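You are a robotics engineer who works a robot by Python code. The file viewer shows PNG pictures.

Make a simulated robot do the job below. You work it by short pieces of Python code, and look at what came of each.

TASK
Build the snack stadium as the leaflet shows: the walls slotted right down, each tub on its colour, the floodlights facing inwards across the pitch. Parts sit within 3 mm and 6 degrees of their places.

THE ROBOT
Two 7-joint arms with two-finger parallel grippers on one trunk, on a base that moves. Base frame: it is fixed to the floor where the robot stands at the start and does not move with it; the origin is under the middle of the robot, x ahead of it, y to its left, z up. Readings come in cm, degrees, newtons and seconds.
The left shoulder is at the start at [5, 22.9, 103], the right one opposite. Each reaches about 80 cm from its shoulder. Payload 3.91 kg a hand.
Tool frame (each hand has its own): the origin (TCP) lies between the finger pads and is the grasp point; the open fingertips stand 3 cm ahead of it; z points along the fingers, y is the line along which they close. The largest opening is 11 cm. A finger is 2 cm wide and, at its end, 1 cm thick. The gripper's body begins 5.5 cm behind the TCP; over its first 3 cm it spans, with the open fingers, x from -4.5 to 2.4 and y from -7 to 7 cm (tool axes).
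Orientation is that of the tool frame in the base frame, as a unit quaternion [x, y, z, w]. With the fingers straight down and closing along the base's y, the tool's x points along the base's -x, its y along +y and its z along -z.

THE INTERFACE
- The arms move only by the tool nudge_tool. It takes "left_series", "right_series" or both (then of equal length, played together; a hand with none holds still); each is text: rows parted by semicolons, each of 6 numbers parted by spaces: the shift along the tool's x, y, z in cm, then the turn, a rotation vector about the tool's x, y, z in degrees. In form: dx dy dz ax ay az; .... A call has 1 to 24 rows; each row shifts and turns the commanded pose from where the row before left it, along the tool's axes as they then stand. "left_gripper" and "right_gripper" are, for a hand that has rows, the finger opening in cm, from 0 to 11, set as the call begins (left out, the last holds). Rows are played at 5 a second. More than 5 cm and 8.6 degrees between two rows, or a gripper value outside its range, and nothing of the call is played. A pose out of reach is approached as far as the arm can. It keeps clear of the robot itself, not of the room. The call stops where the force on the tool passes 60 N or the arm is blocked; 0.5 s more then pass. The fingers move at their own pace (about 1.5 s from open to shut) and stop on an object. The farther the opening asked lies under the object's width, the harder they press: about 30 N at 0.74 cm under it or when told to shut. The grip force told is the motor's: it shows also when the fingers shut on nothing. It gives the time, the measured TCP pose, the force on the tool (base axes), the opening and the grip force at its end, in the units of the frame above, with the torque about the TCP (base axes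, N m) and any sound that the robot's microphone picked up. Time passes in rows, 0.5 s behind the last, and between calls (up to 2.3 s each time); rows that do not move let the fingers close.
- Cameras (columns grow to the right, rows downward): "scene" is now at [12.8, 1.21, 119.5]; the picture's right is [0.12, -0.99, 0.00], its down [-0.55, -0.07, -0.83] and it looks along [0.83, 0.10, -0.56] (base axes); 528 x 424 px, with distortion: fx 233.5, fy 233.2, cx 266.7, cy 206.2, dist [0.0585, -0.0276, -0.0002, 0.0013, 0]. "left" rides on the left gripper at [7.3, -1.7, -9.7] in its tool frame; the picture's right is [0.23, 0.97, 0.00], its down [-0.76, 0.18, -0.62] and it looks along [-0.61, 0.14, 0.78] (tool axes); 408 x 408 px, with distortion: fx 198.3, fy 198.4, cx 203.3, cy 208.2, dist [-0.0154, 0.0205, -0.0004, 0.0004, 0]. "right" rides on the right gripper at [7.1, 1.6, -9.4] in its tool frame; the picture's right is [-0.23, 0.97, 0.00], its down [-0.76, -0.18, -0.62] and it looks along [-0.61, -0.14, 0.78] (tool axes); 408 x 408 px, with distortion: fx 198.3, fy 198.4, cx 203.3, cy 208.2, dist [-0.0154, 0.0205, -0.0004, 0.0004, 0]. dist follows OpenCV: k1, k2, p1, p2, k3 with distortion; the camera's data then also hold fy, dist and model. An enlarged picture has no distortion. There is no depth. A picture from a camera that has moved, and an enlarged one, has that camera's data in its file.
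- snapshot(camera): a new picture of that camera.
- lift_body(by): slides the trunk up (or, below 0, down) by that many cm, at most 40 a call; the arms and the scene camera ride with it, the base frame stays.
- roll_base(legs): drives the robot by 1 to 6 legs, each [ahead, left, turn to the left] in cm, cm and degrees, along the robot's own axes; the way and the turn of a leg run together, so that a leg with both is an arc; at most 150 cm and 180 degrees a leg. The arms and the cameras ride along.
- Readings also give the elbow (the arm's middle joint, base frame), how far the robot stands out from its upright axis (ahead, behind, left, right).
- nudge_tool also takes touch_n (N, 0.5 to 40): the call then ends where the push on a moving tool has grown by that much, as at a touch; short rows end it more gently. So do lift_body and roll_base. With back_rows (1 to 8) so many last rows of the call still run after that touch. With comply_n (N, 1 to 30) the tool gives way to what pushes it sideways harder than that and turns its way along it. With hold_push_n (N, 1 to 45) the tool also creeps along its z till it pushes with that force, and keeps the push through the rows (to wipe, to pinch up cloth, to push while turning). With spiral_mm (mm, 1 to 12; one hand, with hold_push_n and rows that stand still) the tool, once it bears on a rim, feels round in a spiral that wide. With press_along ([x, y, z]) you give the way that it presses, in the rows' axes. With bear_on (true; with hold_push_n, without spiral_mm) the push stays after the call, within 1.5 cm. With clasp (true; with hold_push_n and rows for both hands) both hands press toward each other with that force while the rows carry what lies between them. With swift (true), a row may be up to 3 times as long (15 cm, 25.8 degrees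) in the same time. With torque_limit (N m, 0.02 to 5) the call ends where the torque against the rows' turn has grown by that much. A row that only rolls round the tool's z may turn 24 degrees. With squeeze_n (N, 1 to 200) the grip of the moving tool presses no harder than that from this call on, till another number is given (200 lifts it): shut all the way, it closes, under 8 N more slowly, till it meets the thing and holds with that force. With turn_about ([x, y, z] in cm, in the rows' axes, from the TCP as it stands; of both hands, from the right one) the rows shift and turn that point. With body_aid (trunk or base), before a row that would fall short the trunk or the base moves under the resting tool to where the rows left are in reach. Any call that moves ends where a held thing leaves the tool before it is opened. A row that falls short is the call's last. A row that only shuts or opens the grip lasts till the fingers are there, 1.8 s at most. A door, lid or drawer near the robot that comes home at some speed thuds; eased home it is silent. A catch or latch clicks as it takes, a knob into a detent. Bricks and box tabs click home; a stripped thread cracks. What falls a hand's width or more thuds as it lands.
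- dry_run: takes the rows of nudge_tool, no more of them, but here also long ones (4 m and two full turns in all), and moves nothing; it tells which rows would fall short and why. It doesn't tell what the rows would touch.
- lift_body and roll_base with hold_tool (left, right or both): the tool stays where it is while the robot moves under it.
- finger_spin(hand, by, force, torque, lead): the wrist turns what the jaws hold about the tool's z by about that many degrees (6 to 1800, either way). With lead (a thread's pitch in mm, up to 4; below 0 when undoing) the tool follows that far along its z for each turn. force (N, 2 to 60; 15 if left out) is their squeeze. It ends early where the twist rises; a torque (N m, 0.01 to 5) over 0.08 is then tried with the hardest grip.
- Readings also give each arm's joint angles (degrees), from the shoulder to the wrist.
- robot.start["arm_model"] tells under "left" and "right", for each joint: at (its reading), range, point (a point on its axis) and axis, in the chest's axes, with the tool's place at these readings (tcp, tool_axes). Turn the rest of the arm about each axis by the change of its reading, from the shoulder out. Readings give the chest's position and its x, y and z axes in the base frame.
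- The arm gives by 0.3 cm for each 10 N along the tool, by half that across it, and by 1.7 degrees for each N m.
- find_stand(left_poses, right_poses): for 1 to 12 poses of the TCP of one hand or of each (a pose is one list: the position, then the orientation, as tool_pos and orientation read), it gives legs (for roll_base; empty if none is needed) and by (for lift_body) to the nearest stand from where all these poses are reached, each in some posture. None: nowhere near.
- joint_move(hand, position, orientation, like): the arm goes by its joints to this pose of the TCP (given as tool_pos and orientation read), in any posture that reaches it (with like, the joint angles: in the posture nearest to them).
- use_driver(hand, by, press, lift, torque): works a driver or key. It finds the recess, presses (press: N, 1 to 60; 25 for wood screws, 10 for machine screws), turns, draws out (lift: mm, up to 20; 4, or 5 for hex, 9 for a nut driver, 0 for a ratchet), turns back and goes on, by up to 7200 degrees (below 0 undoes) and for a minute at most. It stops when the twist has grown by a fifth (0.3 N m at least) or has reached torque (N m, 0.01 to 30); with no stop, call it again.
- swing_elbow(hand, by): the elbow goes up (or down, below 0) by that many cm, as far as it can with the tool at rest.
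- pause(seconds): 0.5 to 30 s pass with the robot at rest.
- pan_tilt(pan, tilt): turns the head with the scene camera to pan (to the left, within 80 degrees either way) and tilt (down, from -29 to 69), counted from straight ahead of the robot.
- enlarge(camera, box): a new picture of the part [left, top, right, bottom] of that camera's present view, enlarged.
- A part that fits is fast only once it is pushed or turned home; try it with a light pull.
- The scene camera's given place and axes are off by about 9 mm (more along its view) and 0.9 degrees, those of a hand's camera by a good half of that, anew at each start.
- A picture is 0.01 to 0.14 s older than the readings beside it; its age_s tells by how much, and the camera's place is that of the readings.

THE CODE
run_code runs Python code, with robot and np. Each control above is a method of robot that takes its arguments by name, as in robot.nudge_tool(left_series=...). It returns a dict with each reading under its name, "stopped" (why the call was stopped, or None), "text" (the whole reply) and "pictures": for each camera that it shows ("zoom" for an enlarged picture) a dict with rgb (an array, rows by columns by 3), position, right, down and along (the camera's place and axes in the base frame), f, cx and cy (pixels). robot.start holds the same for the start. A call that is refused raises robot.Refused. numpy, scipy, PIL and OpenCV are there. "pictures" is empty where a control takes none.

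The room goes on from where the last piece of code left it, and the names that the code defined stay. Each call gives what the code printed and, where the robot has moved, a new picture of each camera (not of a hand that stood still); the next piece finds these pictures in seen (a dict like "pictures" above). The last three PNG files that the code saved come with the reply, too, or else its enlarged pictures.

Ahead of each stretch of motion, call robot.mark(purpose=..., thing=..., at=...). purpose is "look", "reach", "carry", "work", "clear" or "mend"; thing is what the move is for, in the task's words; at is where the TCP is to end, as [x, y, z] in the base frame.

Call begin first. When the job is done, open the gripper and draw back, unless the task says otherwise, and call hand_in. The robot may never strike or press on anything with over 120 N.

Request:
begin()

```text
The code runs in /workdir/runs/start0.
time_s: 0.0
left_tool_pos: [41.58, 25.06, 106.06]
left_orientation: [-0.001, 1.0, 0.0, 0.0]
left_ft_force: [-0.2, 0.0, -0.4]
left_moment: [0.0, 0.02, 0.01]
left_finger_gap: 11.03
left_grip_force: 0.0
left_joint angles: [113.4, 50.8, -79.7, 98.4, -69.5, 115.2, -126.3]
left_elbow: [24.04, 45.55, 111.48]
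right_tool_pos: [40.14, -11.3, 105.68]
right_orientation: [0.001, 1.0, 0.001, 0.001]
right_ft_force: [-0.8, -0.8, 0.2]
right_moment: [0.02, 0.01, -0.02]
right_finger_gap: 10.99
right_grip_force: 0.1
right_joint angles: [105.9, 30.1, -69.5, 98.6, -70.4, 115.2, -104.6]
right_elbow: [31.45, -36.96, 111.6]
trunk travel left (down, up): [-25.0, 25.3]
robot x, y, heading: [-0.22, 0.18, 0.0]
stands out: [46.4, 29.5, 52.3, 43.6]
chest position: [-0.01, -0.06, 103.02]
chest axes: [[1.0, 0.0, 0.0], [0.0, 1.0, 0.0], [0.0, 0.0, 1.0]]
head pan, tilt: [7.0, 33.7]
at 0 s; pictures: scene, right, left
```

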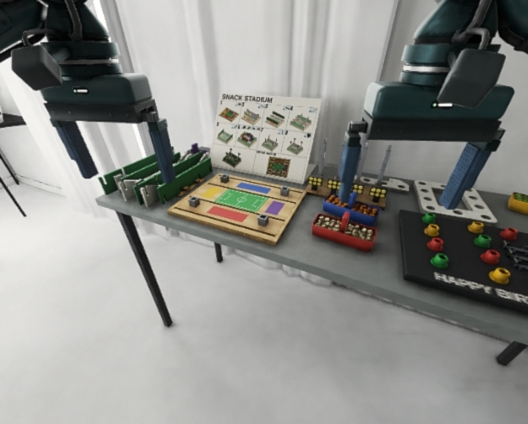

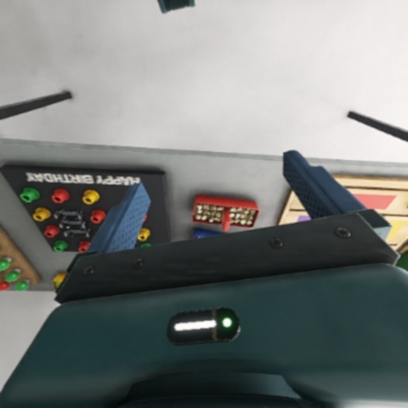

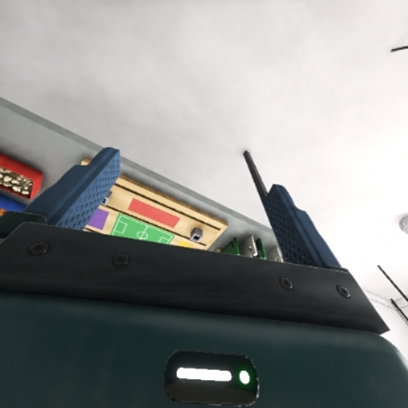

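```python
from PIL import Image
import os
def sv(p,name,scale=1):
    im=Image.fromarray(np.asarray(p['rgb']).astype(np.uint8))
    if scale!=1: im=im.resize((int(im.width*scale),int(im.height*scale)),Image.LANCZOS)
    im.save(name)
print(robot.start.keys())
r=robot.enlarge(camera='scene',box=[208,86,328,186])
z=r['pictures']['zoom']; print({k:v for k,v in z.items() if k!='rgb'}, z['rgb'].shape)
sv(z,'a.png',2)
r=robot.enlarge(camera='scene',box=[90,130,230,230]); sv(r['pictures']['zoom'],'b.png',2)
r=robot.enlarge(camera='scene',box=[290,130,420,260]); sv(r['pictures']['zoom'],'c.png',2)
print(r['text'])
```

```text
dict_keys(['stopped', 'text', 'time_s', 'left_tool_pos', 'left_orientation', 'left_ft_force', 'left_moment', 'left_finger_gap', 'left_grip_force', 'left_joint angles', 'left_elbow', 'right_tool_pos', 'right_orientation', 'right_ft_force', 'right_moment', 'right_finger_gap', 'right_grip_force', 'right_joint angles', 'right_elbow', 'trunk travel left (down, up)', 'robot x, y, heading', 'stands out', 'chest position', 'chest axes', 'head pan, tilt', 'pictures', 'arm_model'])
{'position': array([ 12.8 ,   1.21, 119.5 ]), 'right': array([ 0.1213, -0.9926,  0.    ]), 'down': array([-0.5511, -0.0673, -0.8317]), 'along': array([ 0.8256,  0.1009, -0.5552]), 'f': 1006.1, 'cx': 258.7, 'cy': 511.6, 'age_s': 0.054} (425, 528, 3)
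3.28 times; it has an f, cx and cy of its own
at 0 s; pictures: a.png, b.png, c.png
```

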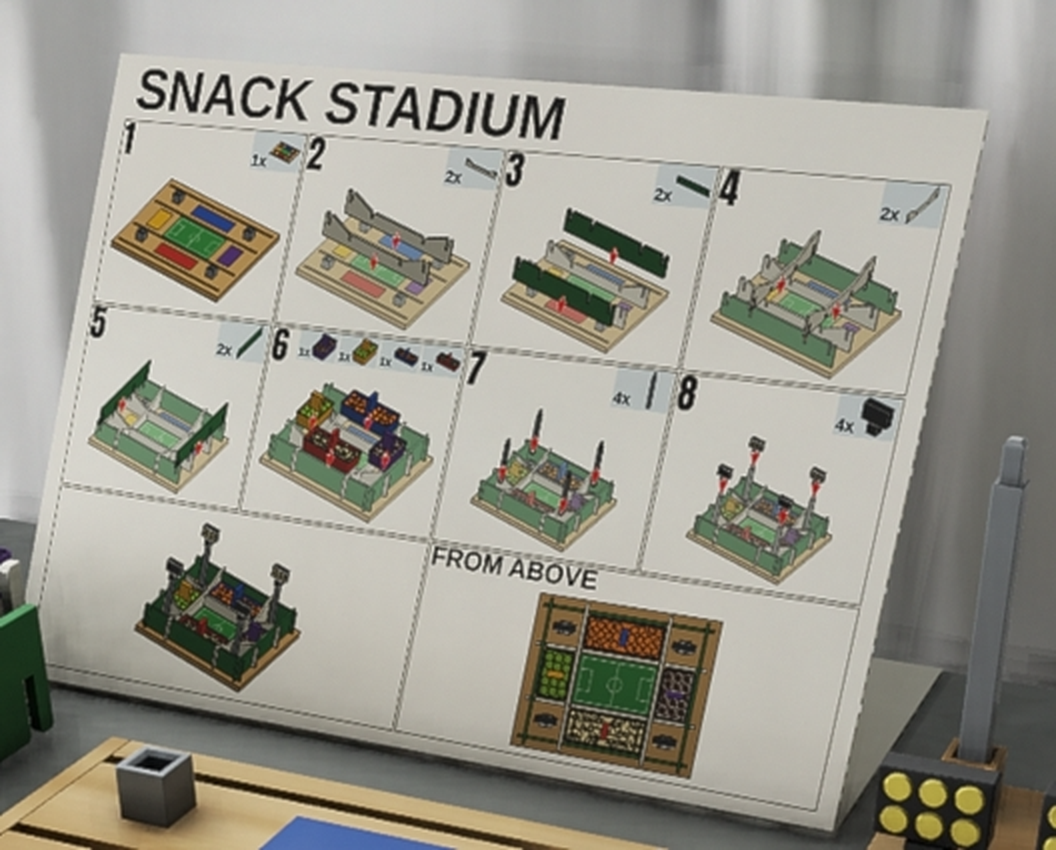

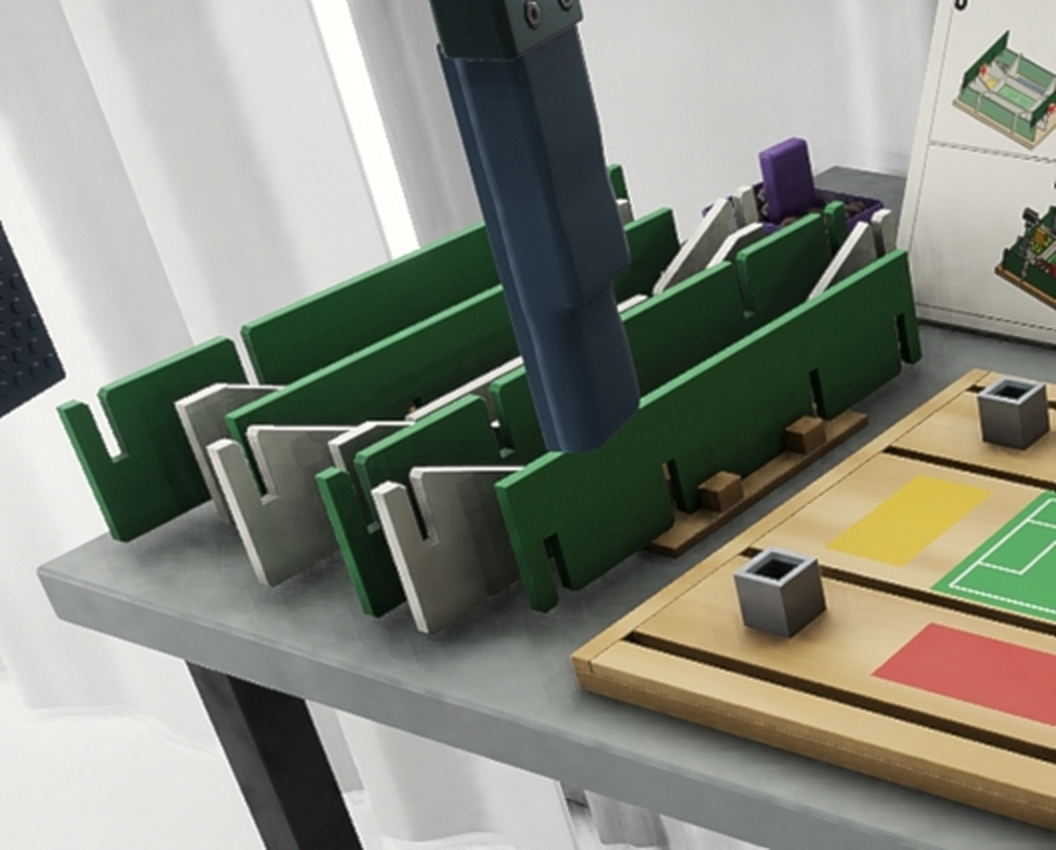

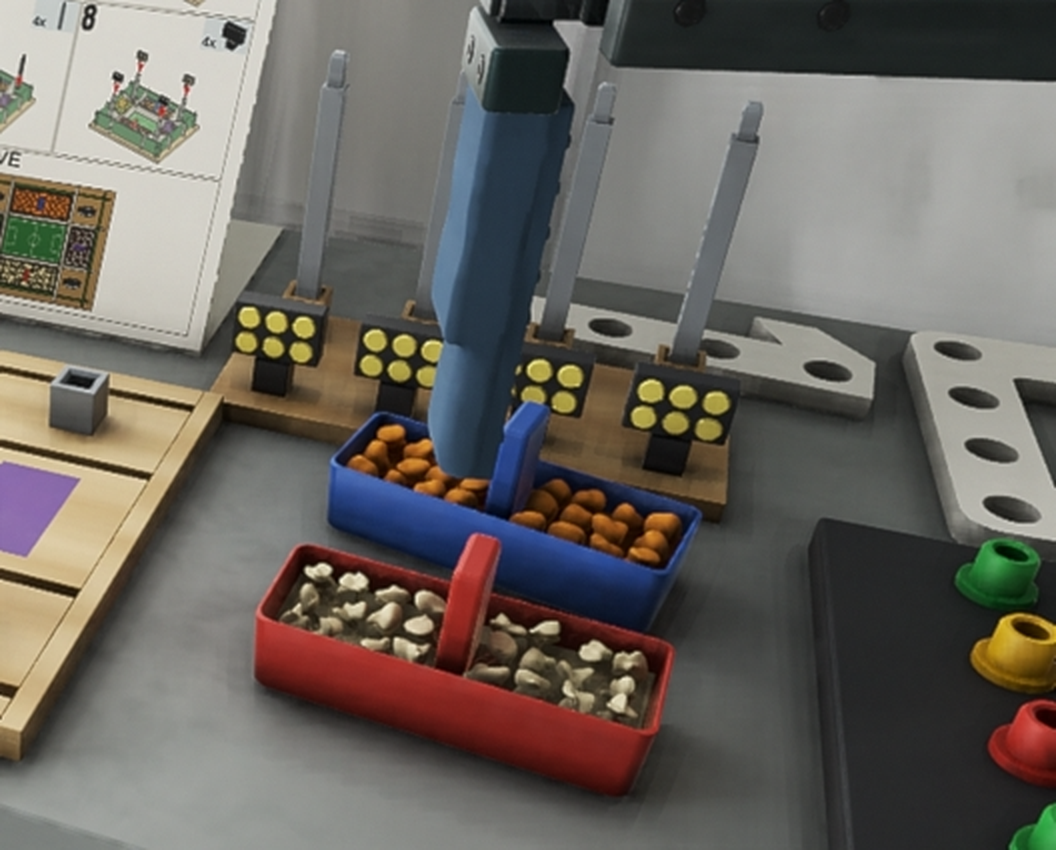

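```python
def zoom(cam,box,name=None,scale=2):
    r=robot.enlarge(camera=cam,box=list(box)); z=r['pictures']['zoom']
    if name: sv(z,name,scale)
    return z
z=zoom('scene',[214,96,272,142],'a.png',2.5)
z=zoom('scene',[262,100,322,148],'b.png',2.5)
z=zoom('scene',[212,132,300,184],'c.png',2.5)
```

```text
at 0 s; pictures: a.png, b.png, c.png
```

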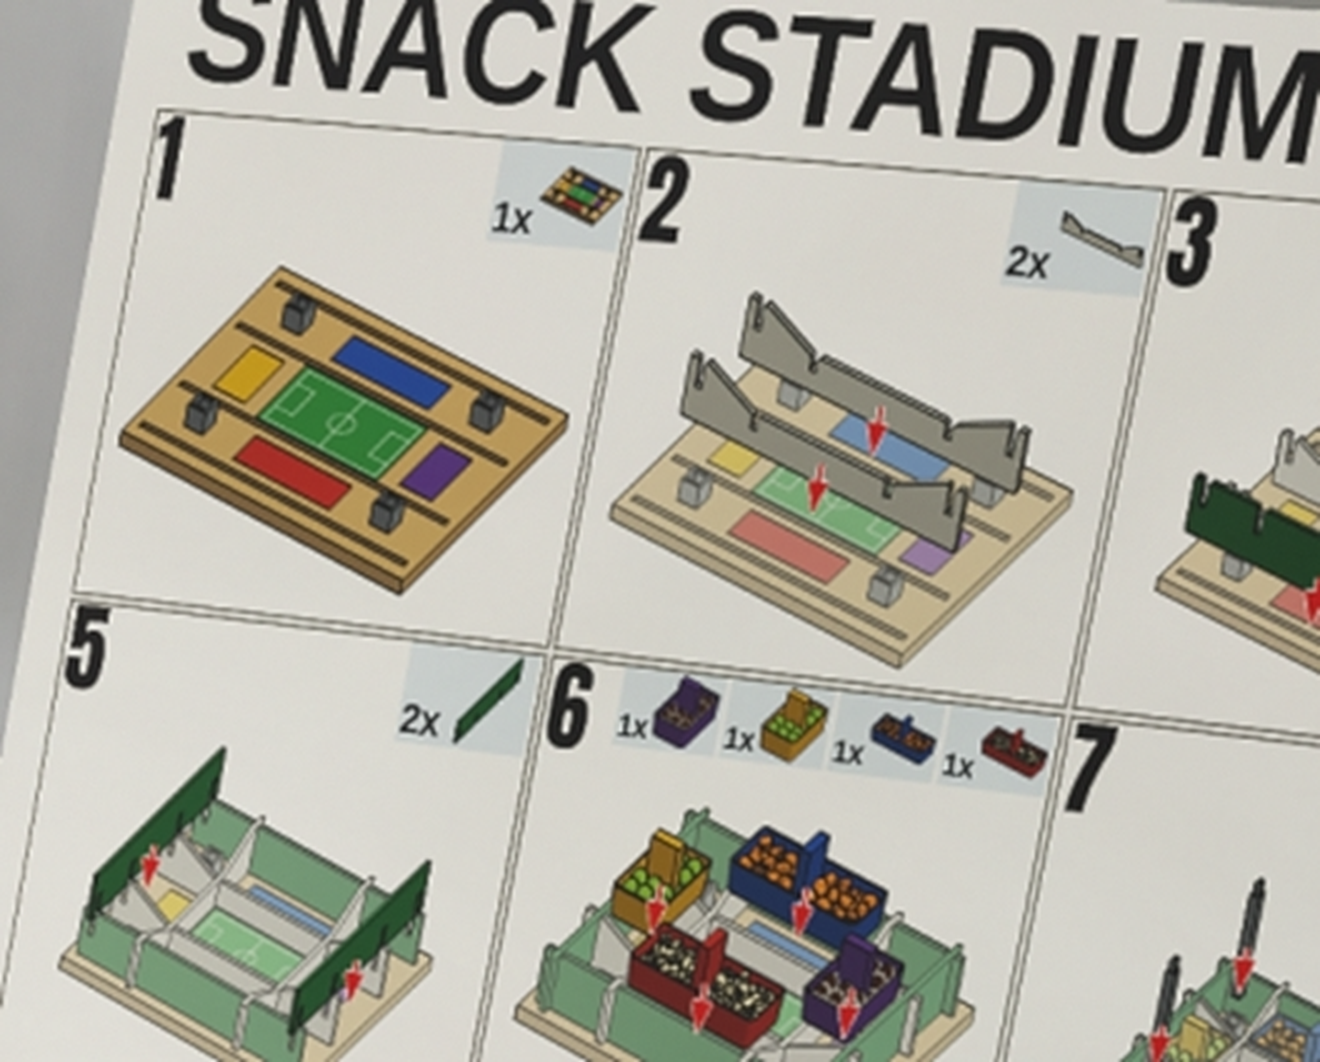

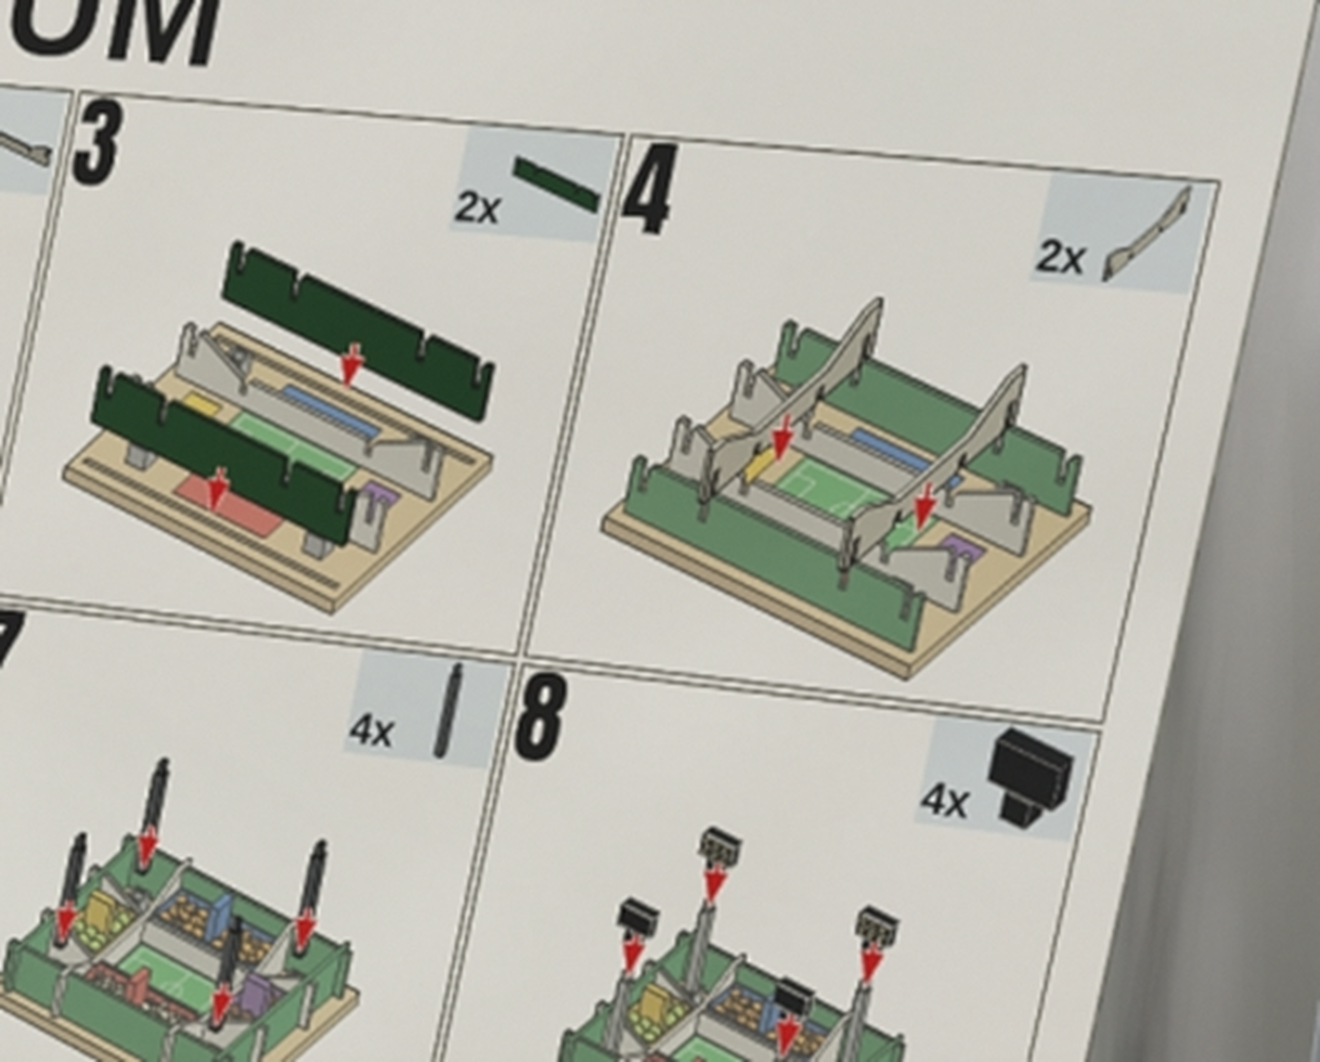

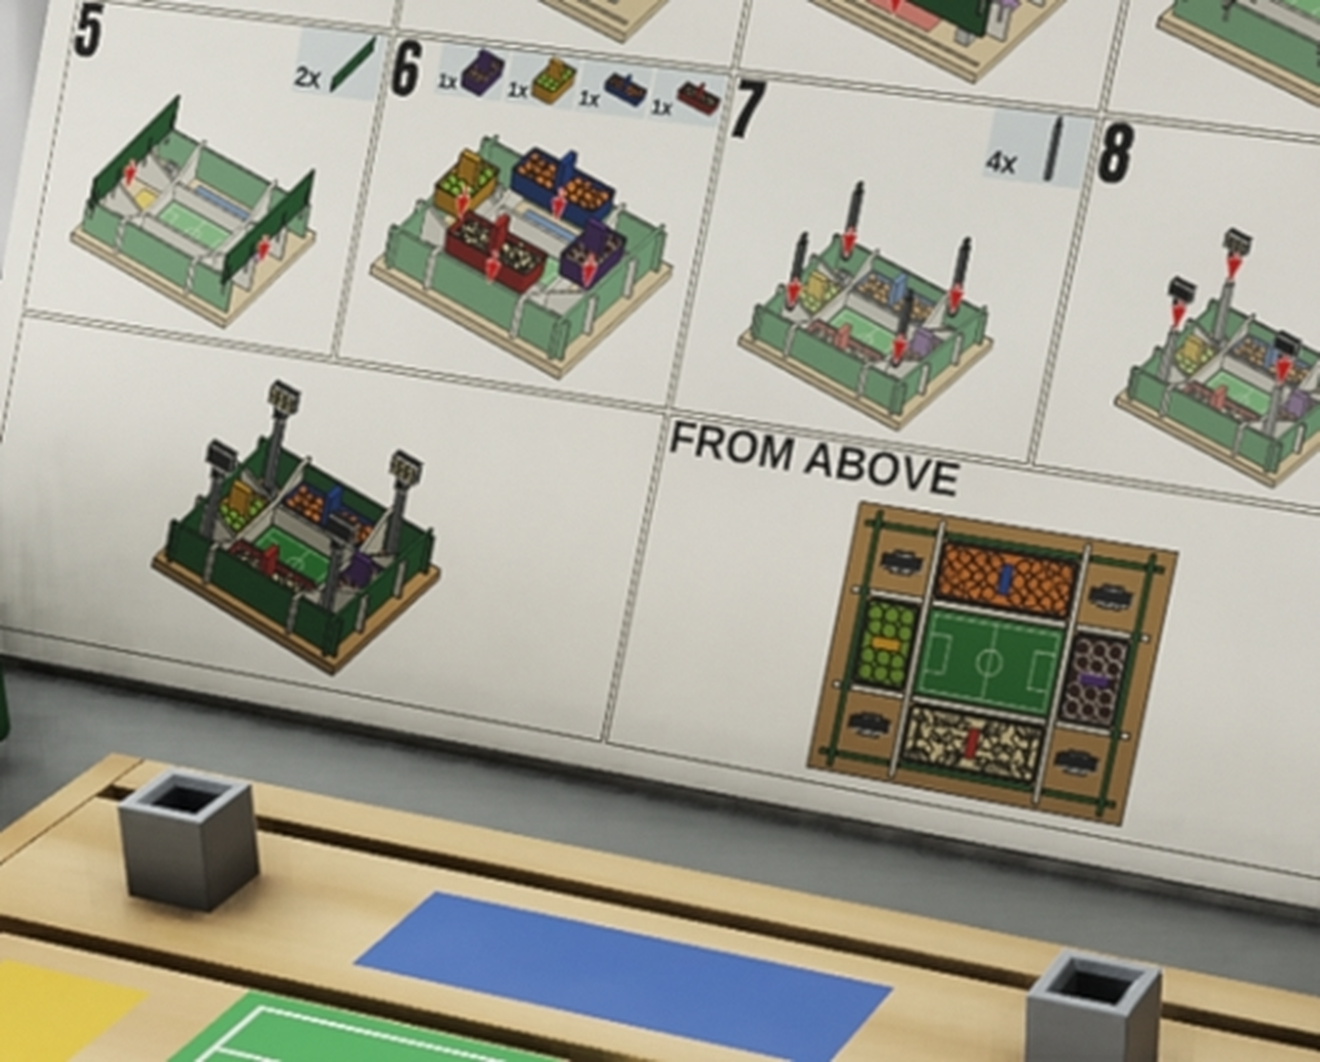

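```python
z=zoom('scene',[160,160,315,255],'a.png',2.5)
z=zoom('scene',[380,150,528,330],'b.png',2)
z=zoom('scene',[245,148,300,186],'c.png',2.5)
print(robot.start['arm_model'])
```

```text
{'left': {'at': [113.41, 50.79, -79.71, 98.4, -69.53, 115.16, -126.33], 'range': [[-66.0, 170.0], [-23.0, 147.0], [-147.0, 147.0], [2.0, 144.0], [-164.0, 164.0], [-115.0, 115.0], [-172.0, 172.0]], 'point': [[5.0, 16.46, 0.0], [5.0, 22.9, 0.0], [10.4, 30.11, 2.34], [24.24, 45.68, 8.72], [30.73, 40.03, 13.43], [41.69, 25.17, 22.11], [41.69, 25.17, 16.61]], 'axis': [[0.0, -1.0, 0.0], [-0.3972, 0.0, 0.9177], [-0.5801, -0.7748, -0.2511], [0.5179, -0.113, -0.8479], [-0.5372, 0.7285, -0.4251], [0.8048, 0.5935, 0.0002], [-0.0001, -0.0001, 1.0]], 'slides': [False, False, False, False, False, False, False], 'tcp': [41.69, 25.17, 3.11], 'tool_axes': [[-1.0, -0.0013, -0.0001], [-0.0013, 1.0, 0.0001], [0.0001, 0.0001, -1.0]]}, 'right': {'at': [105.91, 30.11, -69.48, 98.58, -70.37, 115.16, -104.57], 'range': [[-66.0, 170.0], [-23.0, 147.0], [-147.0, 147.0], [2.0, 144.0], [-164.0, 164.0], [-115.0, 115.0], [-172.0, 172.0]], 'point': [[5.0, -16.46, 0.0], [5.0, -22.9, 0.0], [12.74, -27.57, 2.2], [31.5, -36.83, 8.28], [35.44, -29.17, 12.97], [40.09, -11.31, 21.65], [40.08, -11.31, 16.15]], 'axis': [[0.0, -1.0, 0.0], [0.2741, 0.0, -0.9617], [0.8319, -0.5017, 0.2371], [-0.4258, -0.3032, 0.8525], [0.2278, 0.8759, 0.4253], [-0.9678, 0.2516, 0.0001], [-0.0001, 0.0001, -1.0]], 'slides': [False, False, False, False, False, False, False], 'tcp': [40.08, -11.3, 2.65], 'tool_axes': [[-1.0, 0.0, 0.0001], [0.0, 1.0, 0.0001], [-0.0001, 0.0001, -1.0]]}}
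at 0 s; pictures: a.png, b.png, c.png
```

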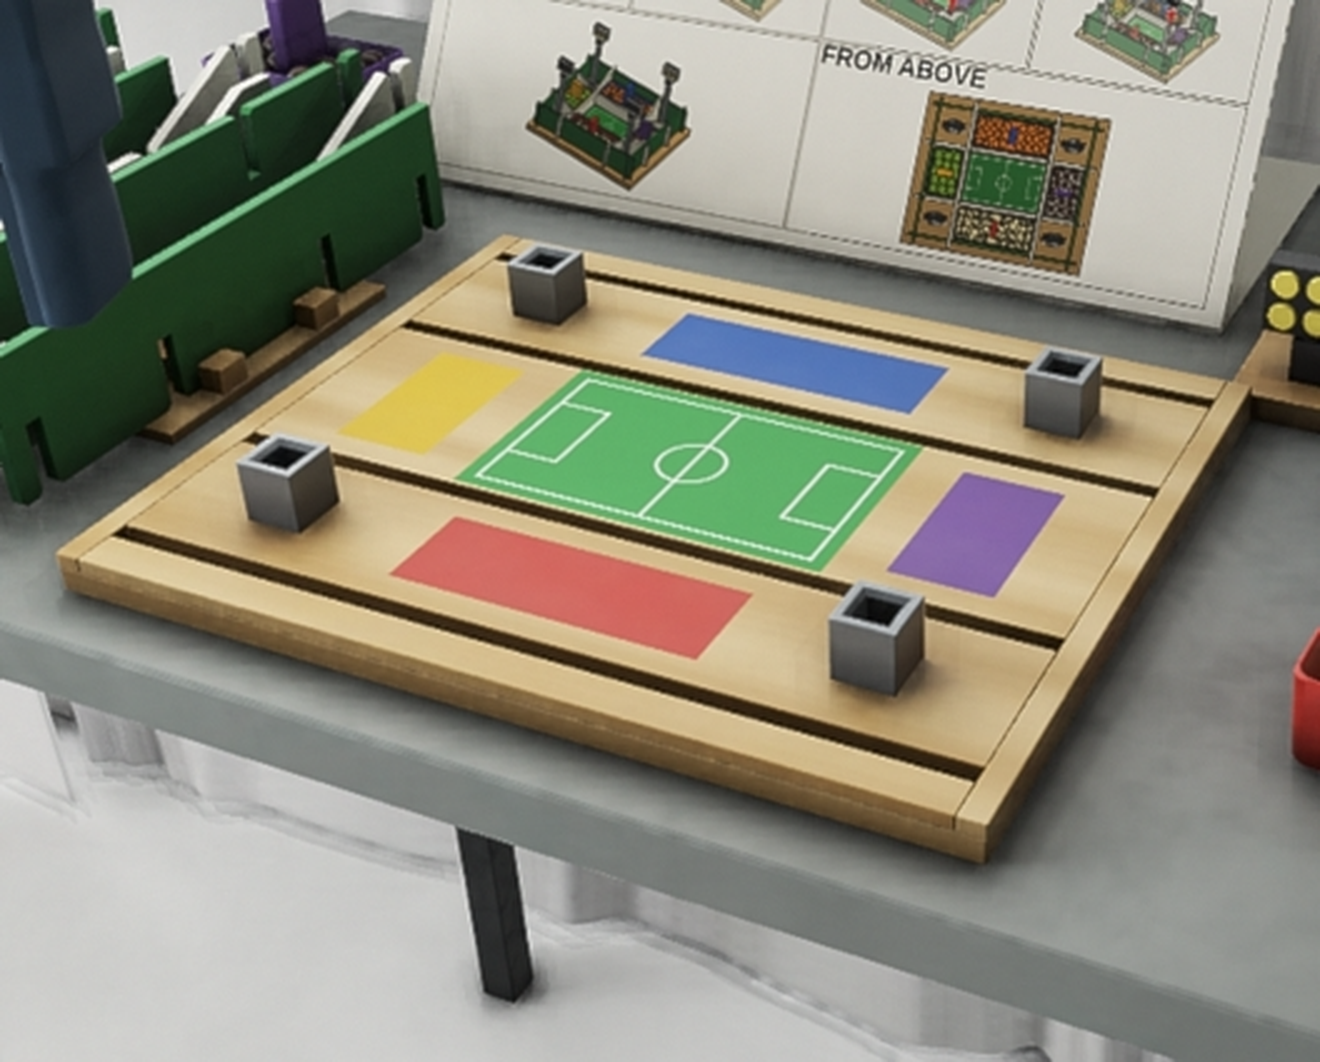

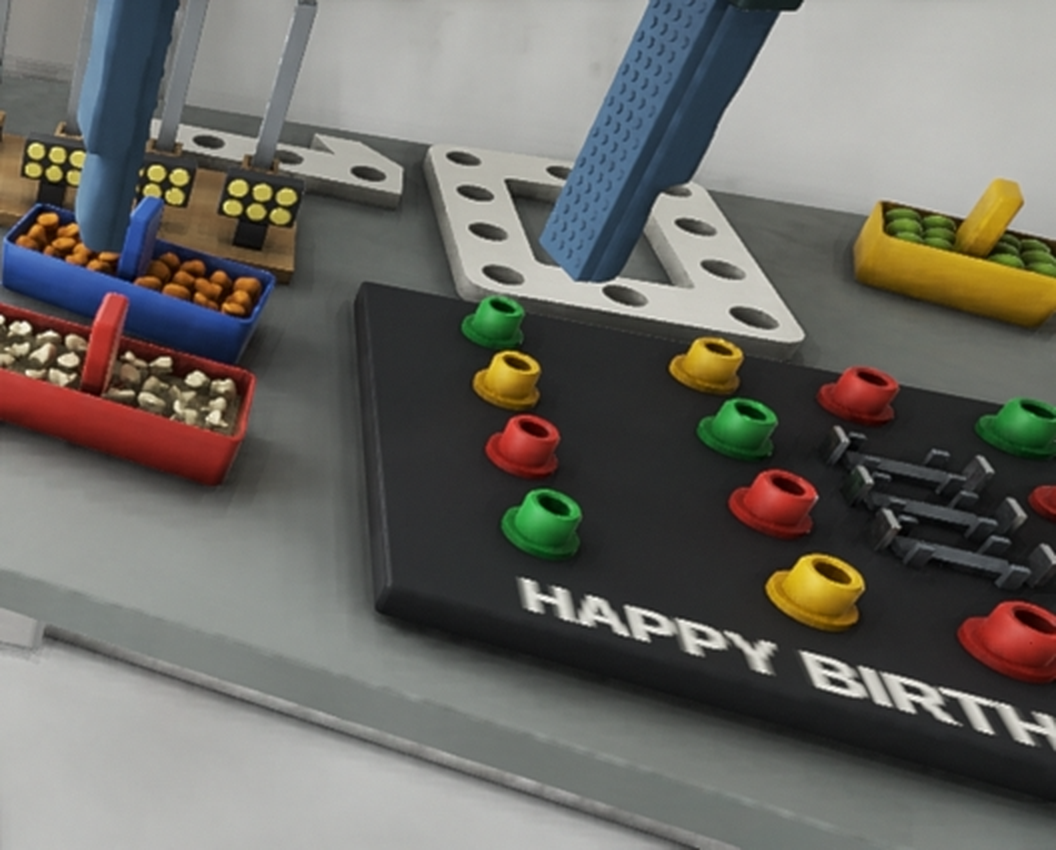

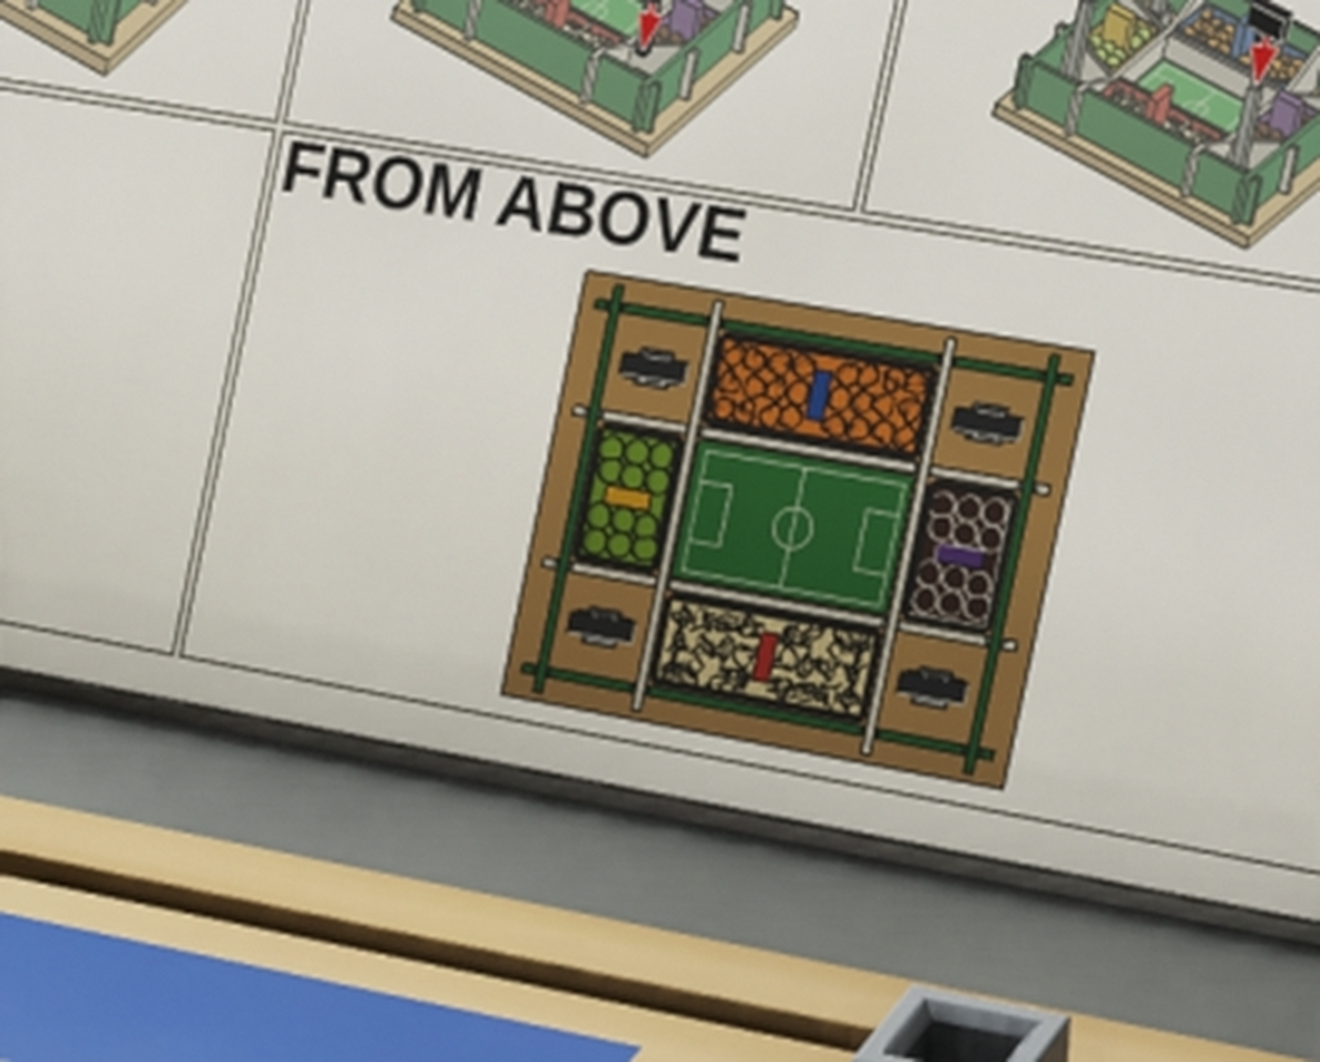

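```python
import cv2
from scipy.spatial.transform import Rotation as Rot
from scipy.optimize import least_squares
np.set_printoptions(precision=3,suppress=True,linewidth=150)
Z={}
def zoom(cam,box,key=None,scale=2):
    r=robot.enlarge(camera=cam,box=[float(b) for b in box]); z=dict(r['pictures']['zoom']); z['scale']=scale; z['cam']=cam
    if key:
        Z[key]=z; sv(z,key+'.png',scale)
    return z
def ray(p,u,v,s=None):
    # u,v in pixels of the saved (scaled) picture
    s=p.get('scale',1) if s is None else s
    u=(u+0.5)/s-0.5; v=(v+0.5)/s-0.5
    if 'dist' in p and p['dist'] is not None:
        K=np.array([[p['f'],0,p['cx']],[0,p.get('fy',p['f']),p['cy']],[0,0,1.]])
        x,y=cv2.undistortPoints(np.array([[[u,v]]],float),K,np.array(p['dist'],float)).ravel()
    else:
        x=(u-p['cx'])/p['f']; y=(v-p['cy'])/p['f']
    d=np.array(p['along'])+x*np.array(p['right'])+y*np.array(p['down'])
    return np.array(p['position'],float),d/np.linalg.norm(d)
def onz(p,u,v,z,s=None):
    o,d=ray(p,u,v,s); return o+d*(z-o[2])/d[2]
def tri(*rays):
    A=np.zeros((3,3));b=np.zeros(3)
    for o,d in rays:
        M=np.eye(3)-np.outer(d,d);A+=M;b+=M@o
    X=np.linalg.solve(A,b)
    return X,[round(float(np.linalg.norm(np.cross(X-o,d))),2) for o,d in rays]
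def proj(p,X,s=None):
    s=p.get('scale',1) if s is None else s
    X=np.atleast_2d(np.array(X,float))-np.array(p['position'])
    c=np.stack([X@np.array(p['right']),X@np.array(p['down']),X@np.array(p['along'])],1)
    x=c[:,0]/c[:,2];y=c[:,1]/c[:,2]
    fy=p['f']
    if 'dist' in p and p['dist'] is not None:
        k1,k2,p1,p2,k3=p['dist'];r2=x*x+y*y;k=1+k1*r2+k2*r2**2+k3*r2**3
        x,y=x*k+2*p1*x*y+p2*(r2+2*x*x),y*k+p1*(r2+2*y*y)+2*p2*x*y;fy=p.get('fy',p['f'])
    uv=np.stack([x*p['f']+p['cx'],y*fy+p['cy']],1)
    return (uv+0.5)*s-0.5
z=zoom('scene',[160,160,315,255],'s0_board',2.5)
z=zoom('left',[70,150,290,280],'l0',3)
z=zoom('right',[180,150,408,280],'r0',3)
print({k:v for k,v in robot.start['pictures']['left'].items() if k!='rgb'})
print({k:v for k,v in Z['l0'].items() if k!='rgb'})
```

```text
{'position': array([ 34.34,  23.49, 115.84]), 'right': array([-0.228,  0.974, -0.001]), 'down': array([0.761, 0.179, 0.624]), 'along': array([ 0.607,  0.141, -0.782]), 'f': 198.3, 'cx': 203.3, 'cy': 208.2, 'fy': 198.4, 'dist': array([-0.015,  0.021, -0.   ,  0.   ,  0.   ]), 'model': 'radial', 'age_s': 0.04}
{'position': array([ 34.34,  23.49, 115.84]), 'right': array([-0.228,  0.974, -0.001]), 'down': array([0.761, 0.179, 0.624]), 'along': array([ 0.607,  0.141, -0.782]), 'f': 366.5, 'cx': 247.2, 'cy': 191.2, 'age_s': 0.04, 'scale': 3, 'cam': 'left'}
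at 0 s; pictures: s0_board.png, l0.png, r0.png
```

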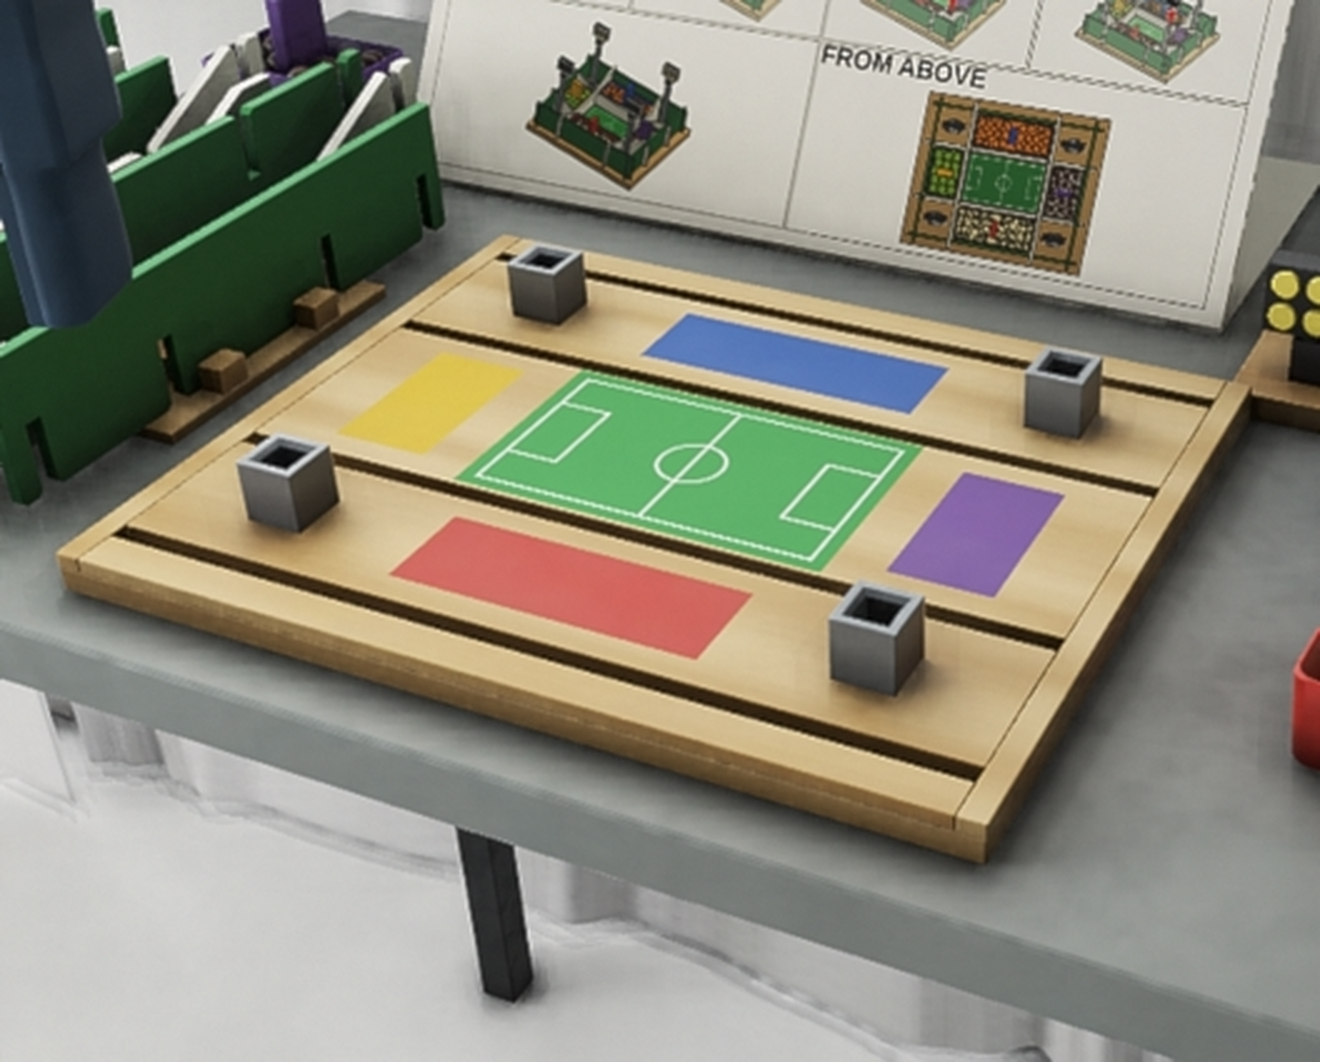

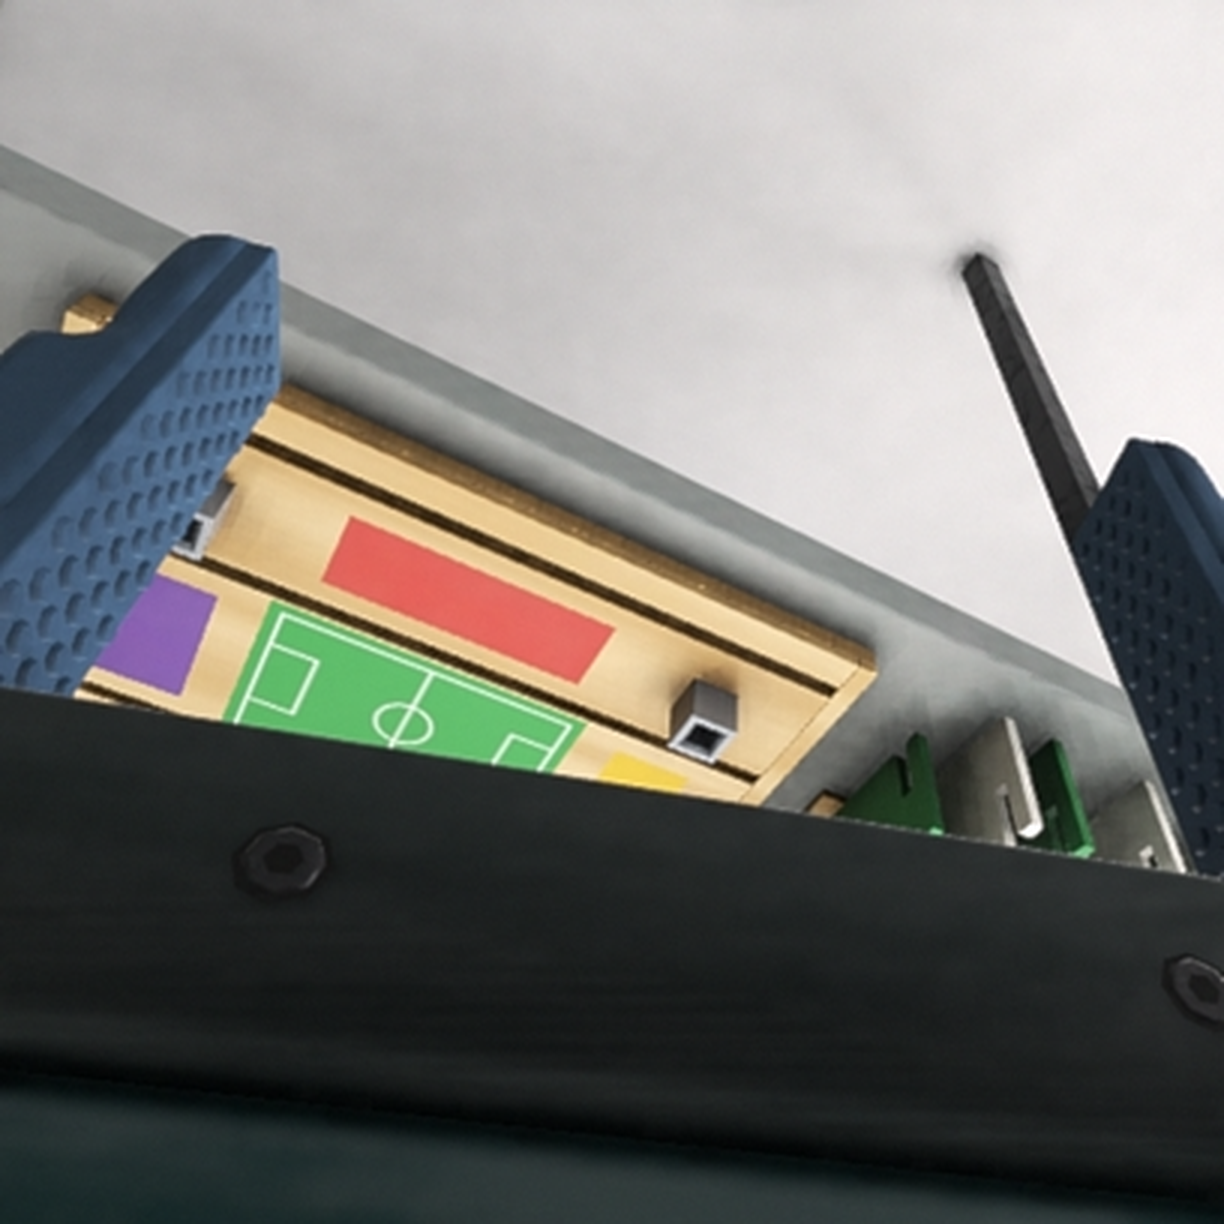

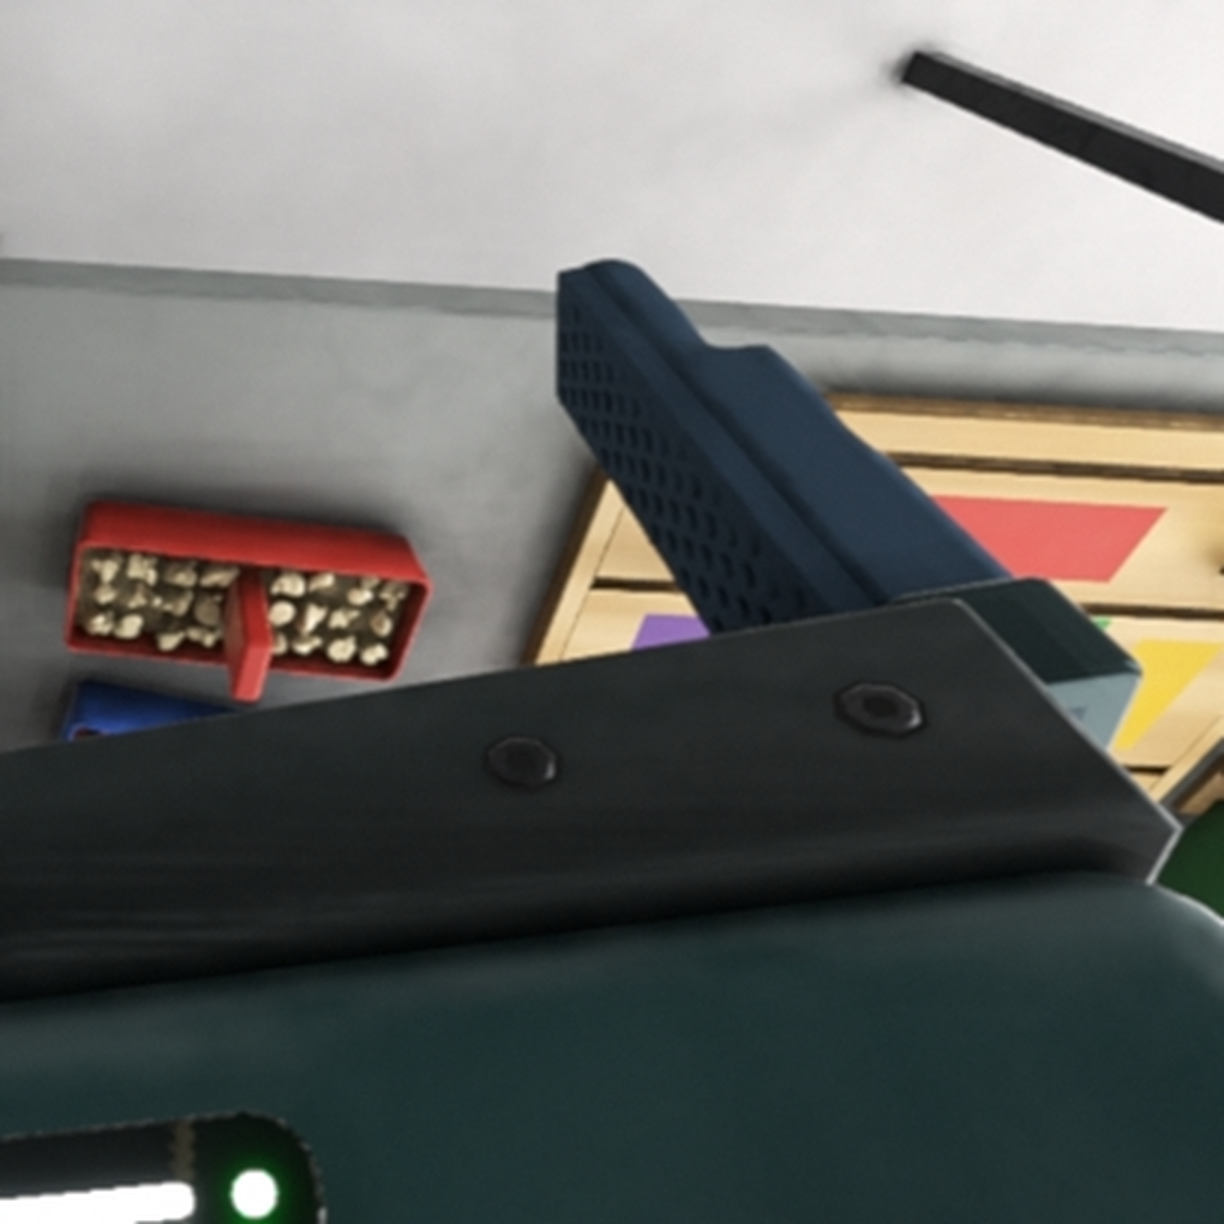

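```python
S=Z['s0_board'];L=Z['l0'];Rr=Z['r0']
print(tri(ray(S,390,574),ray(L,614,628),ray(Rr,1166,507)))
print(tri(ray(S,454,517),ray(L,581,683),ray(Rr,1110,581)))
print(tri(ray(L,614,628),ray(Rr,1166,507)))
print(tri(ray(L,581,683),ray(Rr,1110,581)))
print(tri(ray(S,752,594),ray(L,322,581)))
print(tri(ray(S,697,659),ray(L,350,517)))
print(tri(ray(S,691,464),ray(L,403,724)))
for zz in (75,76,77):
    print(zz,[onz(S,*uv,zz)[:2].round(1) for uv in [(57,552),(505,235),(1252,387),(988,826),(691,464)]])
```

```text
(array([66.172, 25.317, 80.103]), [0.22, 0.14, 0.09])
(array([69.83 , 24.331, 80.096]), [0.13, 0.08, 0.07])
(array([66.179, 25.189, 80.179]), [0.01, 0.01])
(array([69.82 , 24.259, 80.168]), [0.01, 0.01])
(array([66.296, 12.97 , 80.209]), [0.06, 0.06])
(array([62.699, 14.072, 80.143]), [0.09, 0.09])
(array([73.954, 16.66 , 80.367]), [0.12, 0.12])
75 [array([72.8, 42. ]), array([102.5,  32.8]), array([91.5, -4.6]), array([61.5,  4.5]), array([82.1, 18.8])]
76 [array([71.4, 41.1]), array([100.5,  32.1]), array([89.7, -4.5]), array([60.4,  4.4]), array([80.6, 18.4])]
77 [array([70.1, 40.2]), array([98.5, 31.4]), array([87.9, -4.3]), array([59.3,  4.4]), array([79., 18.])]
at 0 s; pictures: none, as the robot has not moved
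```

```python
zz=80.2
C=[onz(S,*uv,zz) for uv in [(57,552),(505,235),(1252,387),(988,826)]]
print(np.array(C)); print([np.linalg.norm(C[i]-C[(i+1)%4]) for i in range(4)])
print([np.degrees(np.arctan2(*(C[i]-C[(i+1)%4])[1::-1])) for i in range(4)])
c0=np.mean(C,0); print(c0)
th=np.radians(-17)
def toB(X,c=None,t=None):
    c=c0 if c is None else c; t=th if t is None else t
    d=np.array(X)-c; return np.array([d[0]*np.cos(t)+d[1]*np.sin(t),-d[0]*np.sin(t)+d[1]*np.cos(t),np.array(X)[2]])
for n,uv in dict(g1l=(120,532),g1r=(977,775),g2r=(1061,644),g3l=(407,324),g3r=(1155,491),g4r=(1211,402),red1=(390,574),red2=(752,594),yel1=(342,433),yel2=(522,370),pur1=(888,569),pur2=(1065,494),bl1=(641,355),bl2=(948,368),p1=(457,481),p2=(922,447),sockb=(296,531),sockb2=(893,695),sockb3=(1079,437),sockb4=(556,323)).items():
    print(n,toB(onz(S,*uv,zz)))
s=robot.start['pictures']['scene']
for n,uv in dict(tablecorner=(97,200),tabedge=(500,318),yellowtub=(520,212),red=(345,245),purple=(198,160),mast=(388,195)).items():
    X=onz(s,*uv,78.6); print(n,X,toB(X))
```

```text
[[65.748 37.273 80.2  ]
 [92.011 29.117 80.2  ]
 [82.273 -3.93  80.2  ]
 [55.818  4.134 80.2  ]]
[np.float64(27.500051812067994), np.float64(34.45209259285524), np.float64(27.656594066400388), np.float64(34.59406852016053)]
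[np.float64(162.7494291567046), np.float64(73.58129601027386), np.float64(-16.952461187737775), np.float64(-106.68078790821231)]
[73.962 16.649 80.2  ]
g1l [-12.038  16.203  80.2  ]
g1r [-11.766 -16.14   80.2  ]
g2r [ -4.724 -16.187  80.2  ]
g3l [ 4.817 16.189 80.2  ]
g3r [  5.227 -16.118  80.2  ]
g4r [ 12.186 -16.117  80.2  ]
red1 [-10.302   6.019  80.2  ]
red2 [-6.334 -5.764 80.2  ]
yel1 [-3.403 13.245 80.2  ]
yel2 [ 3.469  9.696 80.2  ]
pur1 [-3.157 -9.326 80.2  ]
pur2 [  3.718 -13.214  80.2  ]
bl1 [ 6.462  5.988 80.2  ]
bl2 [10.511 -5.747 80.2  ]
p1 [-4.46   7.325 80.2  ]
p2 [ 4.584 -7.207 80.2  ]
sockb [-9.482 10.606 80.2  ]
sockb2 [ -9.329 -12.302  80.2  ]
sockb3 [  7.647 -12.328  80.2  ]
sockb4 [ 7.401 10.594 80.2  ]
tablecorner [70.55  63.293 78.6  ] [-16.901  43.609  78.6  ]
tabedge [ 42.644 -37.411  78.6  ] [-14.144 -60.854  78.6  ]
yellowtub [ 79.572 -65.682  78.6  ] [ 29.436 -77.094  78.6  ]
red [ 58.573 -12.973  78.6  ] [ -6.056 -32.827  78.6  ]
purple [106.687  43.479  78.6  ] [23.451 35.226 78.6  ]
mast [ 85.24  -30.794  78.6  ] [ 24.655 -42.072  78.6  ]
at 0 s; pictures: none, as the robot has not moved
```

```python
import time
t=time.time()
z=zoom('scene',[92,150,180,220],'s0_rackA',2.5)
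z=zoom('scene',[145,135,233,205],'s0_rackB',2.5)
z=zoom('scene',[300,135,400,215],'s0_masts',2.5)
print(time.time()-t)
```

```text
5.615102529525757
at 0 s; pictures: s0_rackA.png, s0_rackB.png, s0_masts.png
```

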